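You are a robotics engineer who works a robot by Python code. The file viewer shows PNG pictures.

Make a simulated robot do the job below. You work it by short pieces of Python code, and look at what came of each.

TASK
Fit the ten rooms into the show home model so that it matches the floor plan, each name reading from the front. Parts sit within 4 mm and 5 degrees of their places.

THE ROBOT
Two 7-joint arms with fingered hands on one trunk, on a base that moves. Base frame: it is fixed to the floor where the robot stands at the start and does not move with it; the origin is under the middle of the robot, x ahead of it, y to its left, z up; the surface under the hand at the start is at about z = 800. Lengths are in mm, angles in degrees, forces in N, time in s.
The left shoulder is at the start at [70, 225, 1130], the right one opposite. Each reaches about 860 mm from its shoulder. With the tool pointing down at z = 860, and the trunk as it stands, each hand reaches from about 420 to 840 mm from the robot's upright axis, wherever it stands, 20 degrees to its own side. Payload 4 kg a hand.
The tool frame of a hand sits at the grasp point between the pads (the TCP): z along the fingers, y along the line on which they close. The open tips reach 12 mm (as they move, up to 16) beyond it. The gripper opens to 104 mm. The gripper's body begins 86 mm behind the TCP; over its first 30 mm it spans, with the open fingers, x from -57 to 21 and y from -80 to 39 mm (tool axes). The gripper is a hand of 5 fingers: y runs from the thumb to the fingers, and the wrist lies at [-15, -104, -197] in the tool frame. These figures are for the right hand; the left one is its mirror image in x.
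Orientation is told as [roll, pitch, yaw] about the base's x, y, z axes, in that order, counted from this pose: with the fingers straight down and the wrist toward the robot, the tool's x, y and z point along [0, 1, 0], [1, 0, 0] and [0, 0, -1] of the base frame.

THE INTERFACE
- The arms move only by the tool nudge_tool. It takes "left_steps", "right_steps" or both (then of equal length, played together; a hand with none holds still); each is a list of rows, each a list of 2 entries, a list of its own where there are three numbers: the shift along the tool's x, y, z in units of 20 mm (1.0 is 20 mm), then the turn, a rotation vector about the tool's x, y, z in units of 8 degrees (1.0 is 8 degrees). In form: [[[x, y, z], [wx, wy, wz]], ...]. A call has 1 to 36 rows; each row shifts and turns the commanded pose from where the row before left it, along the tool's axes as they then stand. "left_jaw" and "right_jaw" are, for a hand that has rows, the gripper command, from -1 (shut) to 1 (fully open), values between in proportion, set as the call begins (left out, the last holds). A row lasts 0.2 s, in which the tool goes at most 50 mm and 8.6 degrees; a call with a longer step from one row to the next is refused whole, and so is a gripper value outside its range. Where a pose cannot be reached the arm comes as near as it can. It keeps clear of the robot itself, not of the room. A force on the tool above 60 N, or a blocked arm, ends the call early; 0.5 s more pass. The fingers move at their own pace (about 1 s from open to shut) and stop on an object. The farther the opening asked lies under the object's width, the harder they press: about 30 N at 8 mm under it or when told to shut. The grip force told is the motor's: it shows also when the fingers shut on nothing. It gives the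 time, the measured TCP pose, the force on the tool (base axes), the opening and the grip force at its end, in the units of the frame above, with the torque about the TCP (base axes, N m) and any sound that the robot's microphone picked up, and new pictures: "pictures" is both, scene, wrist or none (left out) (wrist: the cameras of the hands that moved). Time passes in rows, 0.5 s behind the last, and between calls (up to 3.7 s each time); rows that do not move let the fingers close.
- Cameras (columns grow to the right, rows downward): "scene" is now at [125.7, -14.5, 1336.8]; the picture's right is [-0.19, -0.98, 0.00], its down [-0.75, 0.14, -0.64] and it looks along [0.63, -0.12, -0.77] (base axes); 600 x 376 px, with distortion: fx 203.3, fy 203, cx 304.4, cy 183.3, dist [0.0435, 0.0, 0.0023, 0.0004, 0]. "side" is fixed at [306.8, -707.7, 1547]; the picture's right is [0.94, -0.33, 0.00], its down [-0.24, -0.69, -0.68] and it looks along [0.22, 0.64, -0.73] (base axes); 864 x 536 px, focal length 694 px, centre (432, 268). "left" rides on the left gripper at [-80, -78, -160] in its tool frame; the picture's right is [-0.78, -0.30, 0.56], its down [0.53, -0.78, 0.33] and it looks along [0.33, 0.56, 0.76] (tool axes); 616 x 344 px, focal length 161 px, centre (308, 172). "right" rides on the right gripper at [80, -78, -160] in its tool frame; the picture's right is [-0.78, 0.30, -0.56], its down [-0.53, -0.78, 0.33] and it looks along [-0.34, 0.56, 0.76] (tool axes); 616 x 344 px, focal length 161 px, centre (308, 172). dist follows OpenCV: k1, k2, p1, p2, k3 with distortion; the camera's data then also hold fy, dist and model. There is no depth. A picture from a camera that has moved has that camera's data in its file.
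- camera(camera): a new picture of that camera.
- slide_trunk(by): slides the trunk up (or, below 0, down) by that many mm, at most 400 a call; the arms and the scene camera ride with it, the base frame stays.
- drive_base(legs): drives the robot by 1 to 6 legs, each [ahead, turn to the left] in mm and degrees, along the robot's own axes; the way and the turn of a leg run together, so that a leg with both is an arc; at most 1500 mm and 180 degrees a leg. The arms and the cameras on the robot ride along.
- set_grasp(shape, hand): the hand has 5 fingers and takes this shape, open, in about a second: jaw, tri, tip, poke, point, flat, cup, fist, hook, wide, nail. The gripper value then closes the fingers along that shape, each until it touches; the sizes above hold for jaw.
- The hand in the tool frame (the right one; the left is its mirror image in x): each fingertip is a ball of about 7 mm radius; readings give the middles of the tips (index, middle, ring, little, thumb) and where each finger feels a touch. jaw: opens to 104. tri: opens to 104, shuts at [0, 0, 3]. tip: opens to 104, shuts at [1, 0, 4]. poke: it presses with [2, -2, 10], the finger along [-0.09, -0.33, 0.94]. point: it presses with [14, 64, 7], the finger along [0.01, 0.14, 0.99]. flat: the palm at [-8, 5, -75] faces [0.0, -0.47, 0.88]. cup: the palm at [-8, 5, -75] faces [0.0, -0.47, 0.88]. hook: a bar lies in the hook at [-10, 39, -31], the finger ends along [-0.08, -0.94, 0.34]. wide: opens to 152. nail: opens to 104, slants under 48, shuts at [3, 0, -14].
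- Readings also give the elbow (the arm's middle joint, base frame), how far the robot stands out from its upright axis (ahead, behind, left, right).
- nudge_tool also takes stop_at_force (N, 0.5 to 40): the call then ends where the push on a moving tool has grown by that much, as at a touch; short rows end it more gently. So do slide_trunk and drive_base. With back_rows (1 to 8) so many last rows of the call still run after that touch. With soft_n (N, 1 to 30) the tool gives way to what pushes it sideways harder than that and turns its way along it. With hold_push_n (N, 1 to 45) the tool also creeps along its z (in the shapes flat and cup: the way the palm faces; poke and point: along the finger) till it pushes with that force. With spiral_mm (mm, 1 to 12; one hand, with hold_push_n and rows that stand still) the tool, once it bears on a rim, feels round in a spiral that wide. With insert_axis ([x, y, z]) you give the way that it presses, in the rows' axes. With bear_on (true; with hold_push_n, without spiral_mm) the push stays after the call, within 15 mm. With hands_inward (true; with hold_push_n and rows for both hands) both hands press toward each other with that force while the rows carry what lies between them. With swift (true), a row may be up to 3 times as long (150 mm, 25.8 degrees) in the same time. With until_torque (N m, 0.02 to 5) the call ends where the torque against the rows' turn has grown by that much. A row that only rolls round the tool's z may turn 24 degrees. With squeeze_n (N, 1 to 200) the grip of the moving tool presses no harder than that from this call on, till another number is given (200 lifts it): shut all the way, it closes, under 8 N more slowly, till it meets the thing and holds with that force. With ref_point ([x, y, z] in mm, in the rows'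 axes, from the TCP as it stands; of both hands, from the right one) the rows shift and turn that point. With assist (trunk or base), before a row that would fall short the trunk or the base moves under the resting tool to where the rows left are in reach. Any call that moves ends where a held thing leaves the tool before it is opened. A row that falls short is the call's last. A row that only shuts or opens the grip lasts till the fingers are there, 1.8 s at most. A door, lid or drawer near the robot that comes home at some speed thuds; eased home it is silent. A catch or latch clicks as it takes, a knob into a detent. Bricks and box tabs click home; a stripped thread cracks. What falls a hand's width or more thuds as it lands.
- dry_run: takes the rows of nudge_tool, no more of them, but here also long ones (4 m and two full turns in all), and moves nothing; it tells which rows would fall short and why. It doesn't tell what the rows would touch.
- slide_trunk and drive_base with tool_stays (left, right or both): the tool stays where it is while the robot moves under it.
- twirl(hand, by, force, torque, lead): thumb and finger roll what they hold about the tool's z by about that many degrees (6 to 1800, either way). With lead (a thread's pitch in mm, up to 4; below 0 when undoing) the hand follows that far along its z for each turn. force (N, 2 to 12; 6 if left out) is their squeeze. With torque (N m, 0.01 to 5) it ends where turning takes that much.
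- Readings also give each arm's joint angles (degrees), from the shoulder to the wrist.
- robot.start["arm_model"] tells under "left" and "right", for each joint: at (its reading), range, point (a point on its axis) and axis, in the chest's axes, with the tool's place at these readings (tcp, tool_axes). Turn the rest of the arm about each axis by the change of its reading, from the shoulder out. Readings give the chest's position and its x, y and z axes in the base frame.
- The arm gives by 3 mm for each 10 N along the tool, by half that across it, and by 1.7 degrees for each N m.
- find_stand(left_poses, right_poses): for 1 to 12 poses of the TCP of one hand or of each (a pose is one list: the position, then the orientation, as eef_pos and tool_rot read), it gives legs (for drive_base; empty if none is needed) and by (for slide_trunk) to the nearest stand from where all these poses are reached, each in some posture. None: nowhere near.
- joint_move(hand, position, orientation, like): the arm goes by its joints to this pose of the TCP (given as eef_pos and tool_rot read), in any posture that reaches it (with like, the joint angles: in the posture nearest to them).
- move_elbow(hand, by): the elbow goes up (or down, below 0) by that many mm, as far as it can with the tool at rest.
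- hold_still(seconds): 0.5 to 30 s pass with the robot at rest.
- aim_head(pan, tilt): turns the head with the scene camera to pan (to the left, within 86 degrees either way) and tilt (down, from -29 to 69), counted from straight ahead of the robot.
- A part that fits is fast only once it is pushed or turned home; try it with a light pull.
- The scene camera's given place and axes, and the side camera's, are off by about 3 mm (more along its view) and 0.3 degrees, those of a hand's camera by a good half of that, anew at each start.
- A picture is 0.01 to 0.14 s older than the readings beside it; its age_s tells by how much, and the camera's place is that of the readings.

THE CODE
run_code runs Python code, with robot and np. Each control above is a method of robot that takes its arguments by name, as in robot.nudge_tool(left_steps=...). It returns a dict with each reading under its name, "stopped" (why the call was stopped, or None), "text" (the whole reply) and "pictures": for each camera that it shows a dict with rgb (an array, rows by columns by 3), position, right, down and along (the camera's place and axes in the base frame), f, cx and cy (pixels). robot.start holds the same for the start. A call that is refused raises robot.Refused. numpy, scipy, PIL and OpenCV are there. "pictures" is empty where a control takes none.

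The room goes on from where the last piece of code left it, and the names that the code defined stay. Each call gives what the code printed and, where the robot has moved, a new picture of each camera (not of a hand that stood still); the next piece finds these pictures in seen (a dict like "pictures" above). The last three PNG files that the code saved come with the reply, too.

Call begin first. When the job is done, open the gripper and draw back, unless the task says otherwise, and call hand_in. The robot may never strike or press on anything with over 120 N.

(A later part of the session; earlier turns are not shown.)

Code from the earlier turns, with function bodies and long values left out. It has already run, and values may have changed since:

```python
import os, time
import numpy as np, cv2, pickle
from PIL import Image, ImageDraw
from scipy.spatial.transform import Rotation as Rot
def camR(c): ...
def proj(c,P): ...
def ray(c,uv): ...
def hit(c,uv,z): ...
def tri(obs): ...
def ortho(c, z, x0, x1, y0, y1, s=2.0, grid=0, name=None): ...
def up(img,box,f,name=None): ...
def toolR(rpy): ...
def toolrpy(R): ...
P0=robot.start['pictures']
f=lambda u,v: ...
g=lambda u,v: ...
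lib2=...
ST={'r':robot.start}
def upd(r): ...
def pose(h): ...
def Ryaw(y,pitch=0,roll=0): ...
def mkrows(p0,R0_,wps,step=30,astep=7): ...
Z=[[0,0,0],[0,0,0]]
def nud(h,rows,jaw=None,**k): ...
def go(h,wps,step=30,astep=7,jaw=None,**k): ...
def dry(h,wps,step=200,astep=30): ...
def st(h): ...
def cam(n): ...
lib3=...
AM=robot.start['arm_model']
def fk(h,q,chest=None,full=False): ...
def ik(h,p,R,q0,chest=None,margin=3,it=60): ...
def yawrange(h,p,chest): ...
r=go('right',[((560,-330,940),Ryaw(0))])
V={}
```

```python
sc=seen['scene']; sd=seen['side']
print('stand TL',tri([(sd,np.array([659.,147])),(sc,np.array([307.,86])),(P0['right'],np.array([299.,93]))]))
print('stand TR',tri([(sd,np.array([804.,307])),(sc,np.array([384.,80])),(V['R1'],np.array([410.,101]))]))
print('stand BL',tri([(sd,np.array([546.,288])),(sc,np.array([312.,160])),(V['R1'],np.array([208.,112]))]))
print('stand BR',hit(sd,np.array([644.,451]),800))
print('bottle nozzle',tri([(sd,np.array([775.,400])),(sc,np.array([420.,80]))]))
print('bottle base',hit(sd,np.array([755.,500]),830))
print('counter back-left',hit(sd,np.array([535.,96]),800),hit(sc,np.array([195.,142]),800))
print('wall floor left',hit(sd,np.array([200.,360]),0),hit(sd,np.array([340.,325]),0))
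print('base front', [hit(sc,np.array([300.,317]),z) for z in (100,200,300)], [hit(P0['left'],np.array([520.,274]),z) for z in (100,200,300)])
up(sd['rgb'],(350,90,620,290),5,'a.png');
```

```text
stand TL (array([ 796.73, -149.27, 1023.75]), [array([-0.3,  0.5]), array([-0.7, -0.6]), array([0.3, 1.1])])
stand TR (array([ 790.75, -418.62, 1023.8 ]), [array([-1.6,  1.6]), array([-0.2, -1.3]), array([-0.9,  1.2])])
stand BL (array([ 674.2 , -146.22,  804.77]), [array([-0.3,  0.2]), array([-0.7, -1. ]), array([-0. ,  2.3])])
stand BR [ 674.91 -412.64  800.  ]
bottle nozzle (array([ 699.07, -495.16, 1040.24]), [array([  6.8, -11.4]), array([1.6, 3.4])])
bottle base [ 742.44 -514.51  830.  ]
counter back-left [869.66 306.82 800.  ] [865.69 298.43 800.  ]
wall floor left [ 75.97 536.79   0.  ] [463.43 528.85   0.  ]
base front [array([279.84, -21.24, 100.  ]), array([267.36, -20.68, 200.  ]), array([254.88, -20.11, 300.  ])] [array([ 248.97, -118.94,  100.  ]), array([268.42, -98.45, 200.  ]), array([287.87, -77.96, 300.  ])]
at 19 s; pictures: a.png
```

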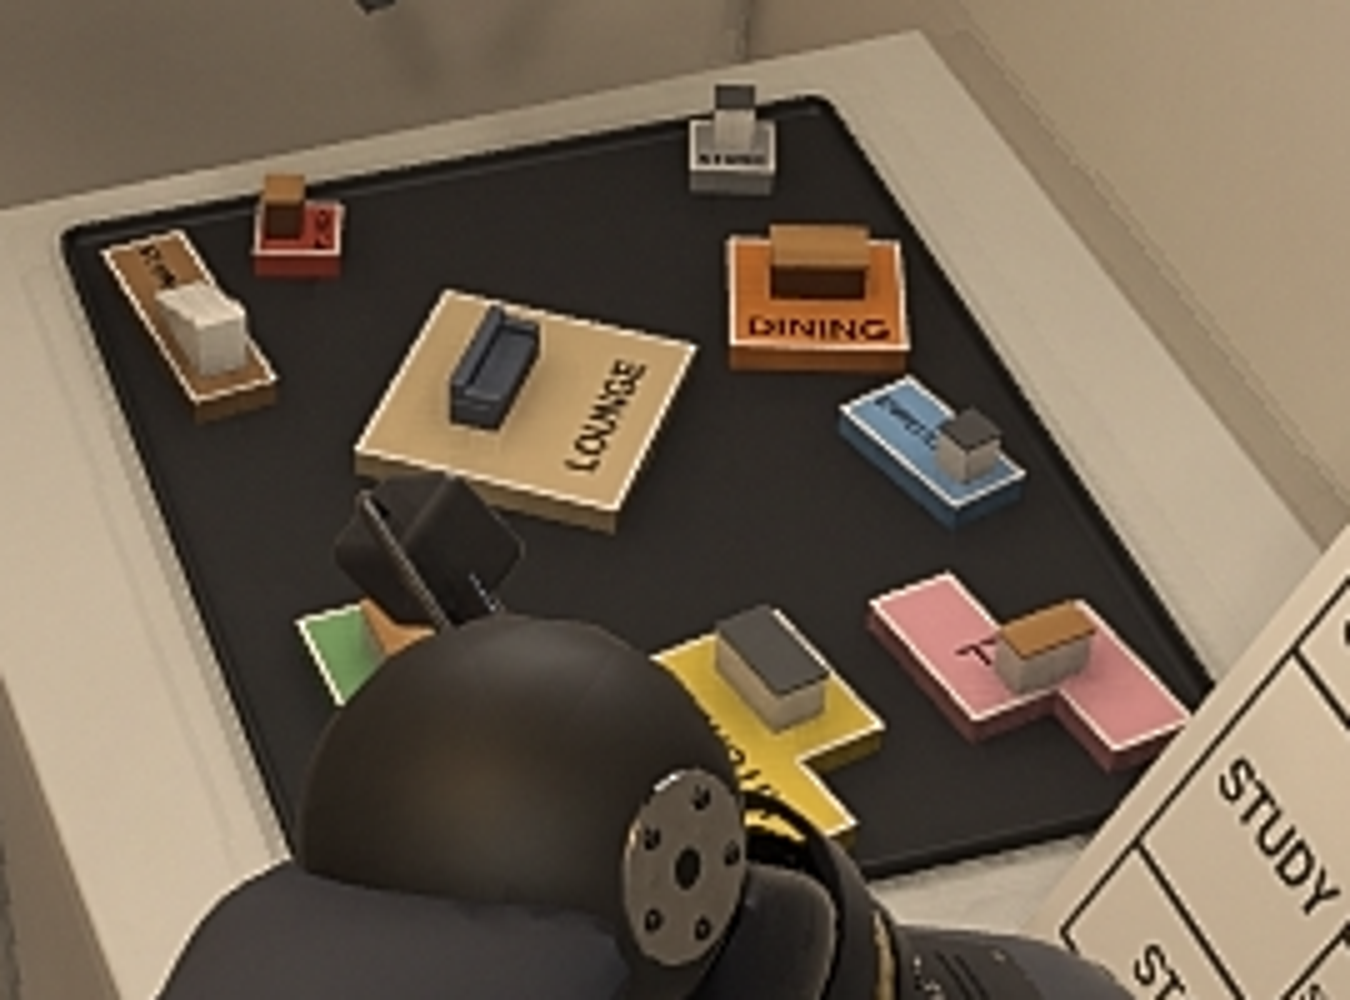

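```python
def snap(h,name=None):
    c=cam(h); c['tcp']=pose(h); c['hand']=h
    if name: V[name]=c
    return c
V['S0']=P0['side']; V['S1']=seen['side']
r=go('left',[((520,250,980),Ryaw(0))]); st('left')
for n,p,y in [('R2',(590,-330,900),0),('R3',(580,-250,900),45),('R4',(540,-190,900),90),('R5',(540,-290,900),-45),('R6',(600,-100,900),0),('R7',(660,-30,900),0),('R8',(650,30,900),30),('R9',(560,50,900),60)]:
    d=dry('right',[(p,Ryaw(y))])['text']
    if 'every row is in reach' not in d: print(n,d); continue
    r=go('right',[(p,Ryaw(y))]); st('right'); snap('right',n)
    if r['stopped']: break
def sheet(names,name,cols=2):
    ims=[V[n]['rgb'] for n in names]
    while len(ims)%cols: ims.append(ims[0]*0)
    Image.fromarray(np.vstack([np.hstack(ims[i:i+cols]) for i in range(0,len(ims),cols)])).save(name)
sheet([n for n in V if n[0]=='R' and n!='R1'],'a.png')
```

```text
STOPPED: stopped in row 5 (left hand): the arm was blocked (forearm on something outside); the commanded pose is now the measured one
left pos [534.9, 240.4, 971.9] rot [-0.3, -0.3, -0.8] F [0.1, -0.4, -0.4] w 14.8 gf 0.1 q [49.0, 43.7, -28.7, 118.4, 45.5, -101.4, 40.1] elb [268.4, 446.5, 982.9]
right pos [590.5, -331.4, 900.7] rot [0.2, 0.3, -0.1] F [-1.0, 0.5, -0.5] w 16.7 gf 0.0 q [60.8, 61.6, -57.6, 101.8, 56.1, -68.7, 38.0] elb [224.6, -505.9, 1053.9]
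right pos [578.8, -249.4, 899.1] rot [-0.4, -0.5, 45.2] F [-0.2, 0.0, -0.2] w 16.7 gf 0.0 q [61.5, 55.8, -56.5, 96.0, 82.3, -63.7, -12.1] elb [250.7, -488.8, 1045.0]
right pos [541.3, -187.3, 901.4] rot [0.5, 0.2, 89.9] F [0.2, 0.1, 0.4] w 16.7 gf 0.0 q [65.3, 45.3, -57.5, 86.8, 101.9, -81.3, -54.2] elb [294.2, -450.7, 1036.6]
right pos [539.1, -294.3, 899.2] rot [0.0, -0.3, -45.1] F [0.0, 0.0, -0.4] w 16.7 gf 0.0 q [61.0, 50.7, -59.6, 113.4, 37.5, -107.3, 90.7] elb [267.2, -466.6, 1029.9]
right pos [598.3, -95.5, 898.4] rot [0.1, 0.1, 0.1] F [-0.6, 0.4, 0.6] w 16.7 gf 0.1 q [67.0, 29.8, -66.2, 100.2, 39.4, -86.7, 60.4] elb [344.7, -371.4, 1024.6]
right pos [663.3, -31.4, 901.9] rot [0.2, -0.1, -0.1] F [-0.1, 0.3, 0.0] w 16.7 gf 0.0 q [72.6, 15.2, -68.3, 78.4, 38.8, -81.7, 56.5] elb [379.2, -291.9, 1038.7]
right pos [650.4, 30.0, 900.2] rot [-0.1, -0.1, 30.2] F [0.1, 0.1, -0.1] w 16.7 gf 0.1 q [73.1, 12.7, -68.6, 74.8, 52.2, -68.6, 27.9] elb [384.4, -279.7, 1040.2]
right pos [557.4, 49.5, 896.9] rot [0.2, 0.1, 59.8] F [0.5, 0.3, -0.4] w 16.7 gf 0.0 q [69.5, 18.4, -67.3, 89.4, 66.9, -67.9, 4.7] elb [370.6, -308.5, 1025.6]
at 36 s; hardest press of base, trunk or arm so far: 54 N; pictures: scene, right, left, side, a.png
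```

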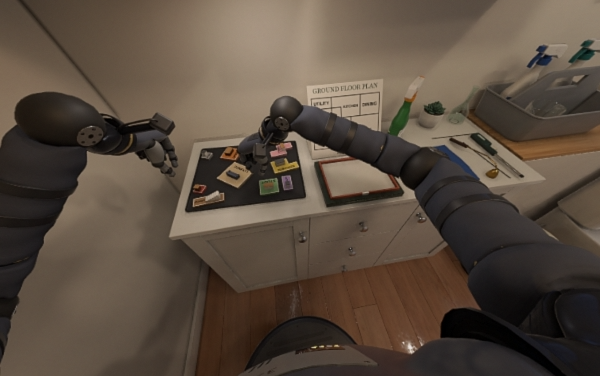

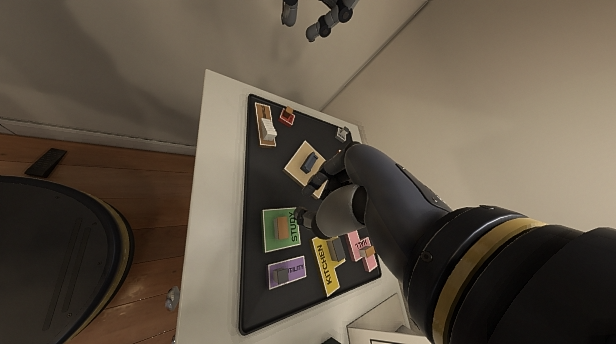

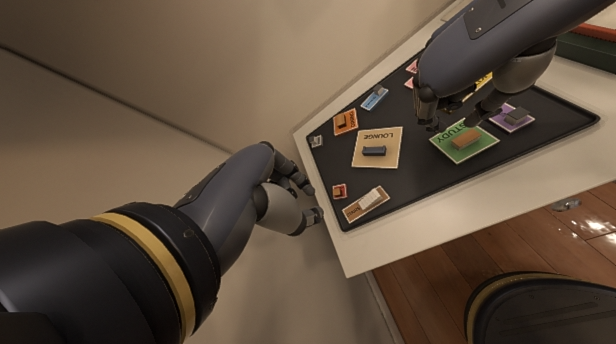

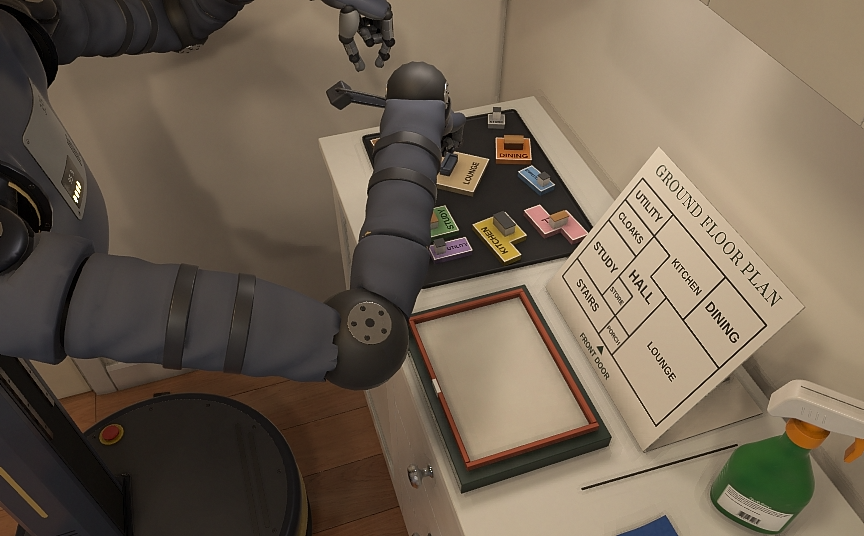

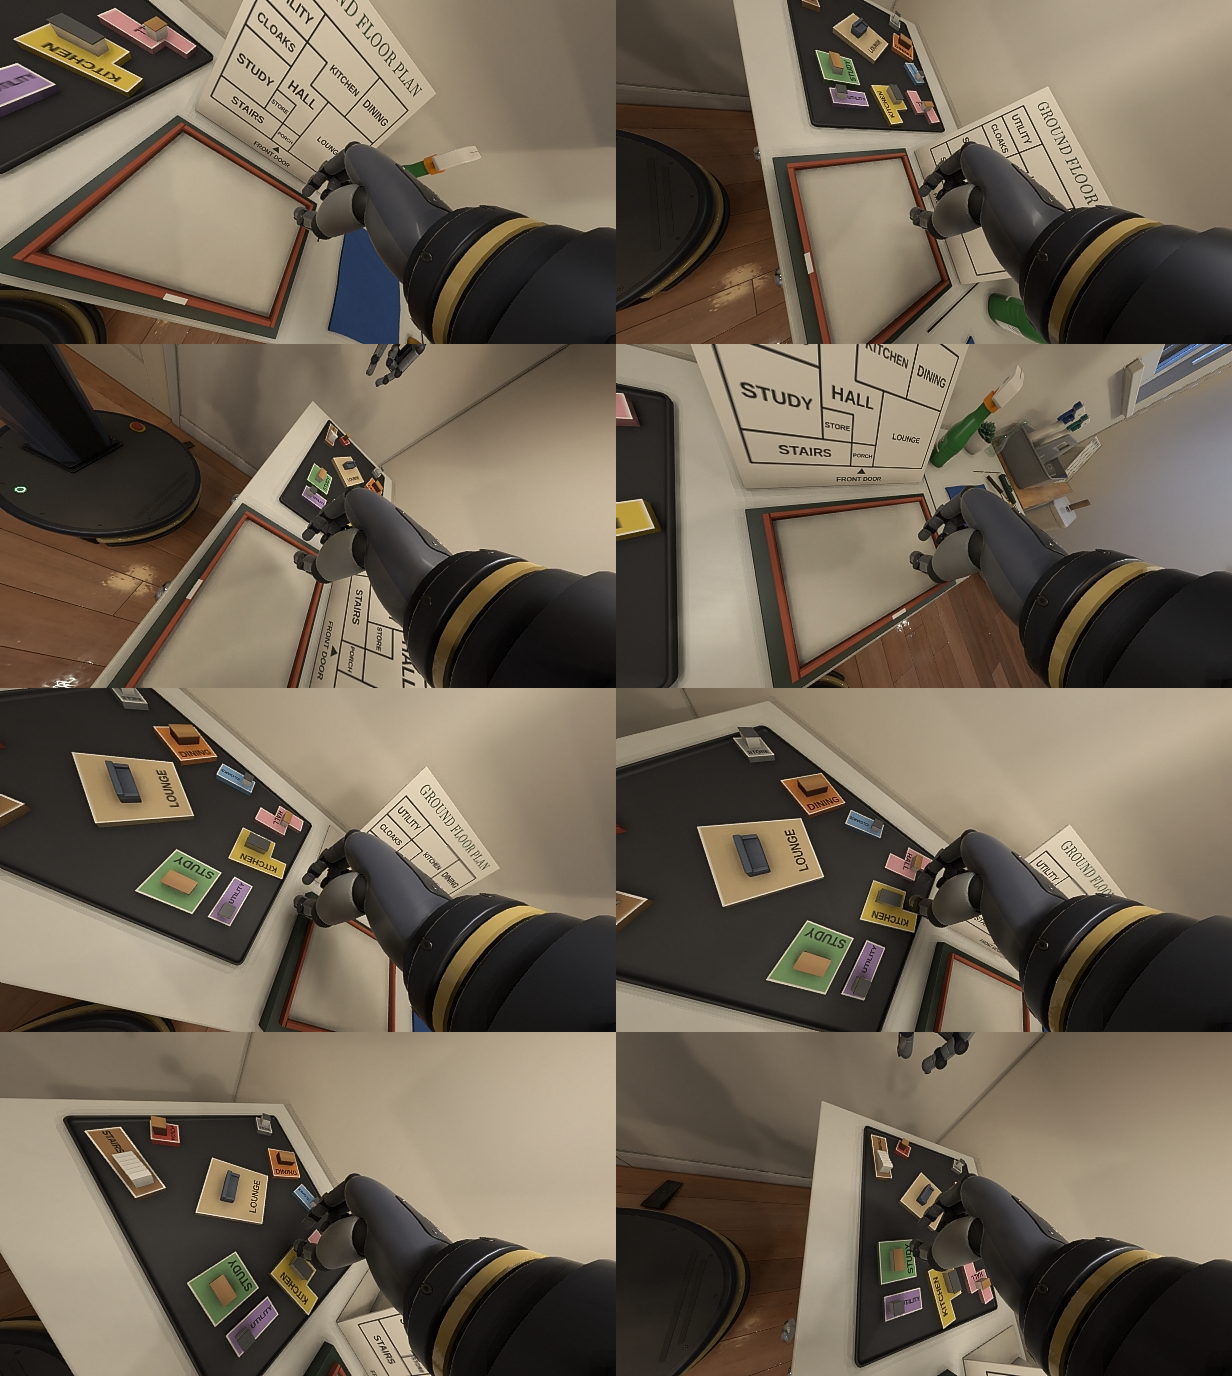

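```python
r=upd(robot.move_elbow(hand='left',by=-40)); st('left'); print(r['text'][:300])
print(r['stands out'])
d=dry('left',[((500,200,1000),Ryaw(0))]); print({k:v for k,v in d.items()})
```

```text
left pos [536.0, 239.8, 971.8] rot [-0.2, -0.3, -1.0] F [0.8, -0.2, -0.5] w 14.8 gf 0.0 q [43.9, 34.7, -18.9, 118.3, 37.9, -108.4, 32.0] elb [276.3, 407.5, 942.8]
t: 37.2
left_eef_pos: [536.0, 239.8, 971.8]
left_tool_rot: [-0.2, -0.3, -1.0]
left_ft_force: [0.8, -0.2, -0.5]
left_moment: [0.0, 0.04, 0.0]
left_grip_width: 14.8
left_grasp_force: 0.0
left_shape: tip
left_fingertips: [[0.4, 13.6, 4.8], [8.5, -3.4, -46.9], [25.1, -7.6, -55.8], [36.2, -7.8, -62.6], [
[623.0, 270.0, 484.0, 385.0]
{'stopped': None, 'text': 'every row is in reach\nleft fingertips at the last pose, as now bent (base frame): [[513.0, 200.0, 997.0], [495.0, 208.0, 1048.0], [492.0, 225.0, 1057.0], [491.0, 236.0, 1063.0], [483.0, 200.0, 998.0]]', 'every row is in reach': '', 'left fingertips at the last pose, as now bent (base frame)': [[513.0, 200.0, 997.0], [495.0, 208.0, 1048.0], [492.0, 225.0, 1057.0], [491.0, 236.0, 1063.0], [483.0, 200.0, 998.0]], 'pictures': {}}
at 37 s; hardest press of base, trunk or arm so far: 54 N; pictures: scene, side
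```

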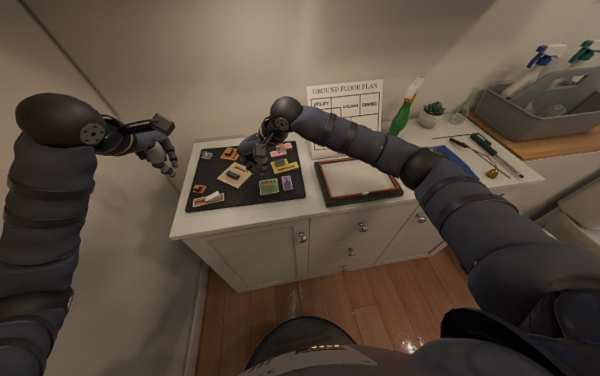

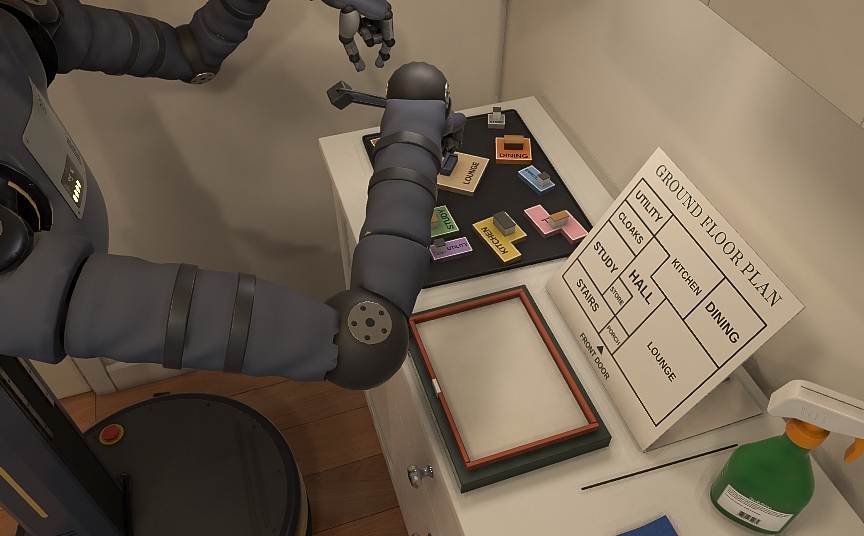

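```python
pickle.dump(V,open('V.pkl','wb'))
a=up(V['R2']['rgb'],(0,100,330,344),4,'a.png')
b=up(V['R5']['rgb'],(110,130,360,344),5,'b.png')
c=np.hstack([up(V['S0']['rgb'],(490,275,560,335),9),up(V['S0']['rgb'],(555,405,625,465),9)])
d=np.hstack([up(V['S0']['rgb'],(390,295,460,355),9),up(V['S0']['rgb'],(440,440,510,500),9)])
Image.fromarray(np.vstack([c,d])).save('c.png')
import scipy; print(scipy.__version__, os.cpu_count())
```

```text
1.16.1 2
at 37 s; hardest press of base, trunk or arm so far: 54 N; pictures: a.png, b.png, c.png
```

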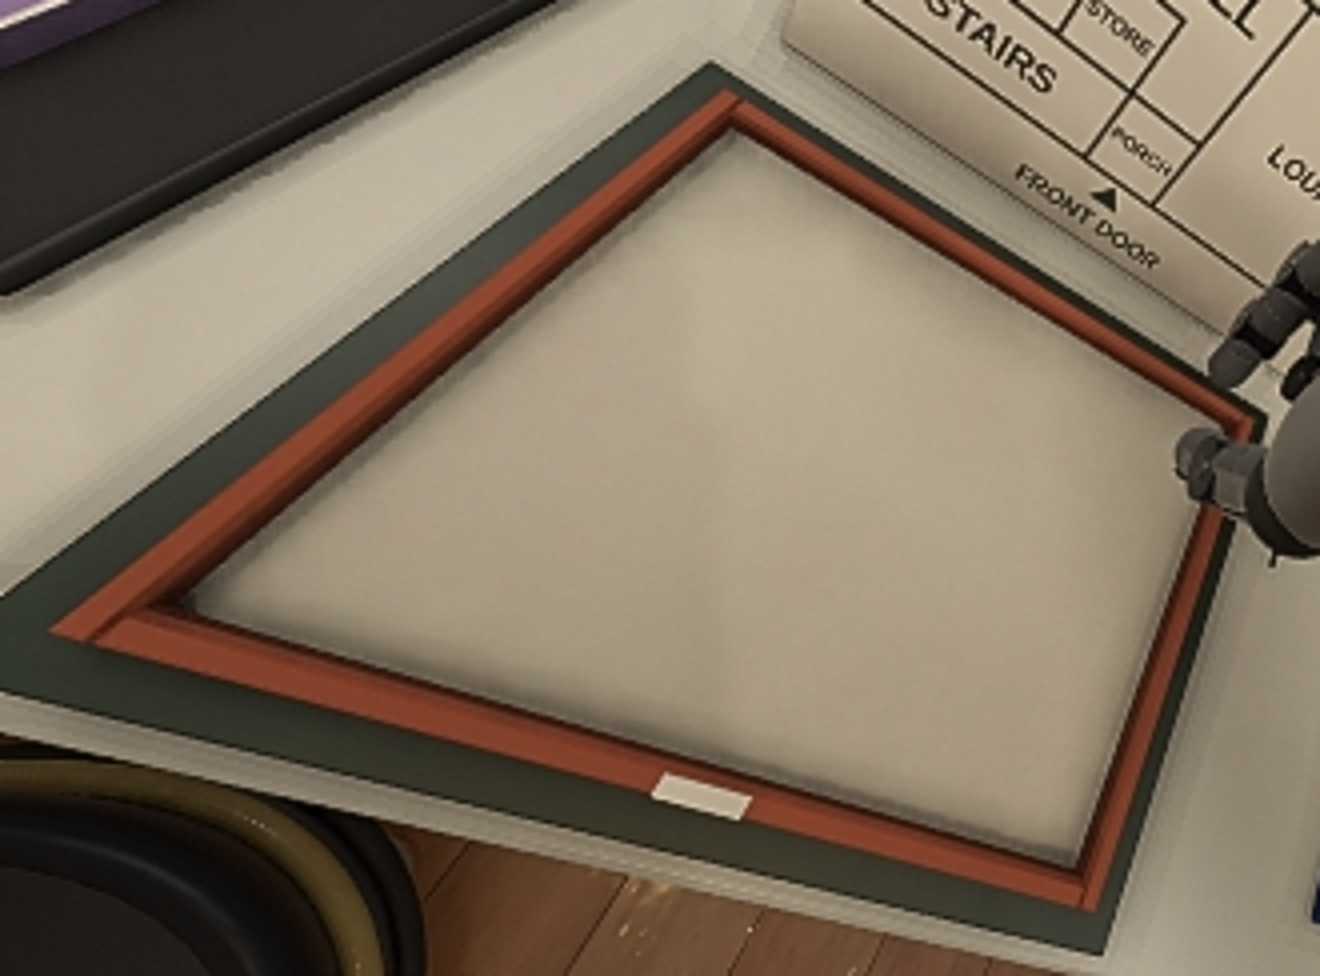

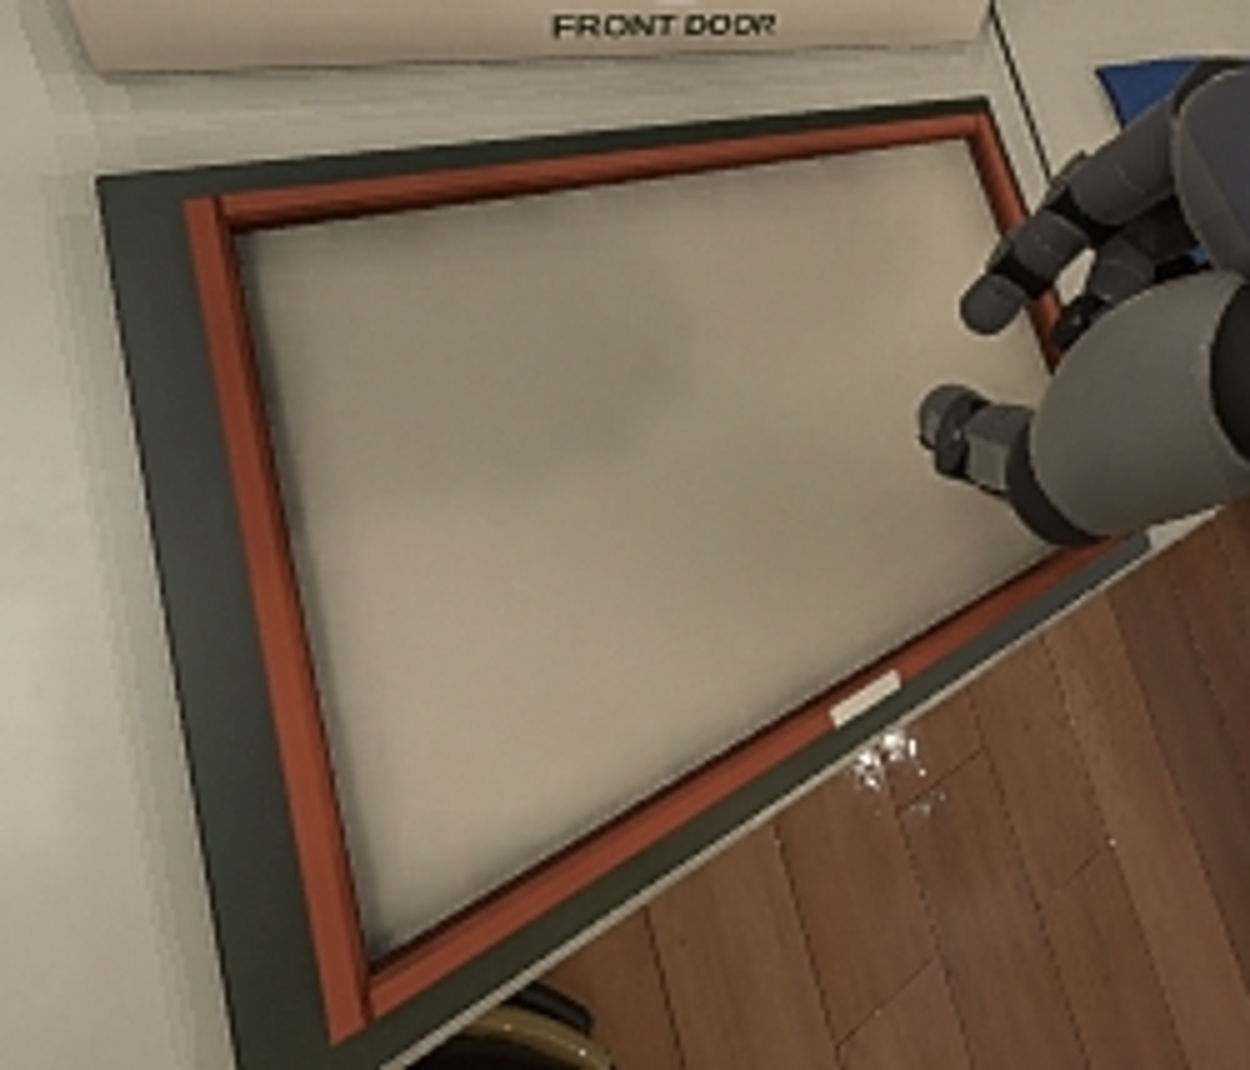

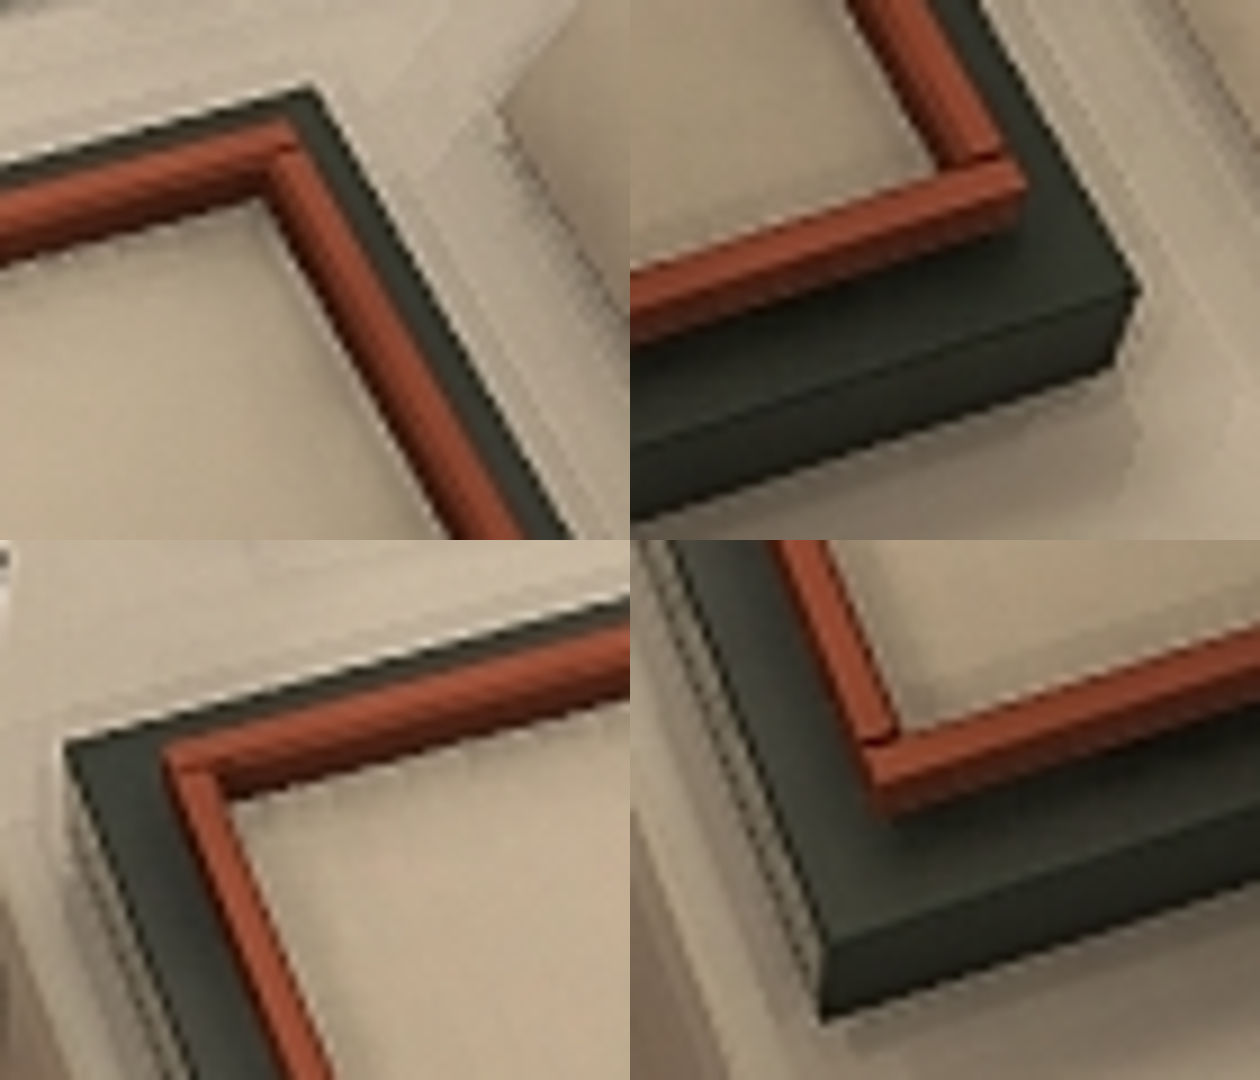

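```python
lib4 = r'''
from scipy.ndimage import gaussian_filter, map_coordinates
# outlines in cells, CCW, (u right, v back) in plan coordinates
OUT={'UTILITY':[(0,4),(2,4),(2,5),(0,5)],'CLOAKS':[(0,3),(2,3),(2,4),(0,4)],'STUDY':[(0,1),(2,1),(2,3),(0,3)],
'STAIRS':[(0,0),(3,0),(3,1),(0,1)],'STORE':[(2,1),(3,1),(3,2),(2,2)],'PORCH':[(3,0),(4,0),(4,1),(3,1)],
'HALL':[(3,1),(4,1),(4,3),(3,3),(3,4),(2,4),(2,2),(3,2)],'KITCHEN':[(3,3),(5,3),(5,5),(2,5),(2,4),(3,4)],
'DINING':[(5,3),(7,3),(7,5),(5,5)],'LOUNGE':[(4,0),(7,0),(7,3),(4,3)]}
OUT={k:np.array(v,float) for k,v in OUT.items()}
CEN={k:(v.min(0)+v.max(0))/2 for k,v in OUT.items()}
def inset(P,g):
    e=np.roll(P,-1,0)-P; e/=np.linalg.norm(e,axis=1,keepdims=True); n=np.c_[-e[:,1],e[:,0]]
    return P+g*(n+np.roll(n,1,0))
def TR(th,tilt=(0,0)):  # columns: u,v,w axes in base
    return Rot.from_rotvec([tilt[0],tilt[1],0],degrees=True).as_matrix()@Rot.from_euler('z',th,degrees=True).as_matrix()@np.array([[0,1,0],[-1,0,0],[0,0,1.]])
def W3(T,uv,w=0):
    p,R=T; uv=np.atleast_2d(uv); return p+np.c_[uv,np.zeros(len(uv))+w]@R.T
G=dict(s=30.,g=0.4,bw=1.5,t=12.,z=815.)
def outline(n,G=G): return inset((OUT[n]-CEN[n])*G['s'],G['g'])
def sides(T,P,w0,w1,cp,cls):
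    out=[]; A=W3(T,P,w0); B=W3(T,P,w1)
    for i in range(len(P)):
        j=(i+1)%len(P); nn=np.cross(A[j]-A[i],T[1][:,2])
        if nn@(cp-A[i])>0:
            e=P[j]-P[i]; out.append((-np.linalg.norm((A[i]+A[j])/2-cp),cls+('u' if abs(e[0])>abs(e[1]) else 'v'),np.array([A[i],A[j],B[j],B[i]])))
    out.sort(key=lambda a:a[0]); return [o[1:] for o in out]
def krect(k): return np.array([[-1,-1],[1,-1],[1,1],[-1,1]])*np.array(k[2:4])/2+np.array(k[:2])
def tilepolys(n,T,cp,k,G=G,pre=''):
    P=outline(n,G); L=sides(T,P,-G['t'],0,cp,pre+'s')
    L+=[(pre+'b',W3(T,P)),(pre+'f',W3(T,inset(P,G['bw'])))]
    if k is not None:
        K=krect(k); L+=sides(T,K,0,k[4],cp,pre+'k')+[(pre+'kt',W3(T,K,k[4]))]
    return L
def pix(c,P): return proj(c,P)-0.5
def sdf(Q,X,Y):
    d2=np.full(X.shape,1e9,np.float32); ins=np.zeros(X.shape,bool)
    for i in range(len(Q)):
        a=Q[i].astype(np.float32); b=Q[(i+1)%len(Q)].astype(np.float32); e=b-a; dx=X-a[0]; dy=Y-a[1]
        t=np.clip((dx*e[0]+dy*e[1])/(e@e+1e-9),0,1); d2=np.minimum(d2,(dx-t*e[0])**2+(dy-t*e[1])**2)
        if abs(e[1])>1e-9: ins^=((a[1]>Y)!=(b[1]>Y))&(dx<dy*e[0]/e[1])
    return np.where(ins,1,-1)*np.sqrt(d2)
def render(c,polys,roi,classes,ss=2):
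    x0,y0,x1,y1=roi; H,W=(y1-y0)*ss,(x1-x0)*ss
    F=np.zeros((len(classes),H,W),np.float32); F[0]=1
    xs=(x0-.5+(np.arange(W)+.5)/ss).astype(np.float32); ys=(y0-.5+(np.arange(H)+.5)/ss).astype(np.float32)
    for cl,P in polys:
        if cl not in classes: continue
        Q=pix(c,P); lo=Q.min(0)-1; hi=Q.max(0)+1
        i0,i1=np.searchsorted(xs,[lo[0],hi[0]]); j0,j1=np.searchsorted(ys,[lo[1],hi[1]])
        if i1<=i0 or j1<=j0: continue
        X,Y=np.meshgrid(xs[i0:i1],ys[j0:j1]); a=np.clip(sdf(Q,X,Y)*ss+.5,0,1).astype(np.float32)
        F[:,j0:j1,i0:i1]*=1-a; F[classes.index(cl),j0:j1,i0:i1]+=a
    return F.reshape(len(classes),H//ss,ss,W//ss,ss).mean((2,4))
HANDR=np.array([(289,208),(296,172),(343,136),(378,143),(452,203),(520,203),(616,222),(616,344),(422,344),(398,287),(362,237),(315,244),(293,228)])
def handmask(c):
    m=np.ones(c['rgb'].shape[:2],np.uint8)
    if c.get('hand')=='right': cv2.fillPoly(m,[HANDR.astype(np.int32)],0)
    if c.get('hand')=='left': cv2.fillPoly(m,[np.c_[616-HANDR[:,0],HANDR[:,1]].astype(np.int32)],0)
    for P in c.get('occ',[]): cv2.fillPoly(m,[np.array(P,np.int32)],0)
    return m
def bandmask(c,lines,wid):
    m=np.zeros(c['rgb'].shape[:2],np.uint8)
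    for P in lines: cv2.polylines(m,[np.round(pix(c,P)*16).astype(np.int32)],True,1,wid,8,4)
    return m
def psf(F,ps):
    s,a=ps; out=[]
    for f in F:
        g=cv2.GaussianBlur(f,(0,0),max(abs(s),.2)); out.append(g+a*(g-cv2.GaussianBlur(g,(0,0),1.2)))
    return np.array(out)
class Obs:
    def __init__(s,c,mask,polys,sm=0.0):
        s.c=c; ys,xs=np.nonzero(mask); s.n=len(ys)
        if s.n<20: return
        s.roi=(max(xs.min()-5,0),max(ys.min()-5,0),min(xs.max()+6,mask.shape[1]),min(ys.max()+6,mask.shape[0]))
        x0,y0,x1,y1=s.roi; s.m=mask[y0:y1,x0:x1]>0; s.img=c['rgb'][y0:y1,x0:x1].astype(np.float32); s.sm=sm
        if sm: s.img=cv2.GaussianBlur(s.img,(0,0),sm)
        s.I=s.img[s.m]; s.classes=['bg']+sorted(set(p[0] for p in polys)); s.w=np.ones(s.n)
    def res(s,polys,ps,c=None,show=False):
        F=psf(render(c or s.c,polys,s.roi,s.classes),ps)
        if s.sm: F=np.array([cv2.GaussianBlur(f,(0,0),s.sm) for f in F])
        A=F[:,s.m].T.astype(float); Aw=A*s.w[:,None]; lam=0.02
        prior=np.tile(s.I.mean(0),(A.shape[1],1))
        if 'b' in s.classes: prior[s.classes.index('b')]=(235,220,195)
        L=np.full(A.shape[1],lam)
        if 'b' in s.classes: L[s.classes.index('b')]=3
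        C=np.linalg.solve(Aw.T@Aw+np.diag(L),Aw.T@(s.I*s.w[:,None])+L[:,None]*prior); s.C=C
        r=A@C-s.I; s.r=r
        if show: return np.clip(np.einsum('khw,kc->hwc',F,C),0,255).astype(np.uint8)
        return (r*s.w[:,None]).ravel()
    def rew(s,k=20): s.w=1/np.sqrt(1+(np.linalg.norm(s.r,axis=1)/k)**2)
def gn(f,x0,h,it=6,after=None,lam=1e-3):
    x=np.array(x0,float); h=np.array(h,float)
    for k in range(it):
        r=f(x)
        if after and k>0: after(); r=f(x)
        J=np.array([(f(x+np.eye(len(x))[i]*h[i])-r) for i in range(len(x))]).T
        A=J.T@J; d=-np.linalg.solve(A+lam*np.diag(np.diag(A))+1e-6*np.eye(len(x)),J.T@r)
        best=(r@r,0)
        for a in (1,2,.4):
            r2=f(x+a*d*h)
            if r2@r2<best[0]: best=(r2@r2,a)
            elif a==2: break
        x=x+best[1]*d*h
        if k>1 and np.abs(best[1]*d).max()<0.15: break
    f(x); return x
def draw(c,polysl,box,f,name=None,col=(0,255,255)):
    x0,y0,x1,y1=[int(round(b)) for b in box]
    im=up(c['rgb'],(x0,y0,x1,y1),f).copy()
    for P in polysl:
        Q=(pix(c,P)+.5-[x0,y0])*f-.5
        cv2.polylines(im,[np.round(Q*16).astype(np.int32)],True,col,1,cv2.LINE_AA,4)
    if name: Image.fromarray(im).save(name)
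    return im
'''
open('lib4.py','w').write(lib4); exec(lib4)
V['L1']['hand']='left'; V['R1']['hand']='right'
o=lambda u,v:np.array([820-v/3.2,290-u/3.2])
TP={'STUDY':(*o(848,803),180),'UTILITY':(572,-34,90),'KITCHEN':(*o(1051,511),188),'HALL':(*o(1044,243),-82.5),'CLOAKS':(*o(712,189),193),'DINING':(*o(447,198),66),'STORE':(*o(167,185),60),'LOUNGE':(*o(507,560),141),'PORCH':(*o(151,697),159),'STAIRS':(*o(254,858),3.5)}
KN={'STUDY':[0,4,31,16,22],'UTILITY':[-17,0,16,16,22],'KITCHEN':[15,-12,37,18,22],'HALL':[0,8,27,14,22],'CLOAKS':[-17,0,16,16,22],'DINING':[0,4,33,18,22],'STORE':[0,5,14,14,22],'LOUNGE':[0,10,40,16,20],'PORCH':[0,5,14,14,22],'STAIRS':[12,0,40,18,22]}
def TT(n,tp=None,z=None):
    tp=TP[n] if tp is None else tp
    return (np.array([tp[0],tp[1],G['z'] if z is None else z]),TR(tp[2]))
def wire(n,T,k=None):
    k=KN[n] if k is None else k
    return [W3(T,outline(n)),W3(T,krect(k)),W3(T,krect(k),k[4])]
allw=lambda: sum([wire(n,TT(n)) for n in TP],[])
draw(V['S1'],allw(),(360,95,600,270),5,'a.png'); draw(V['R8'],allw(),(60,70,330,330),4.5,'b.png'); draw(V['L1'],allw(),(290,20,616,310),4,'c.png');
```

```text
at 37 s; hardest press of base, trunk or arm so far: 54 N; pictures: a.png, b.png, c.png
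```

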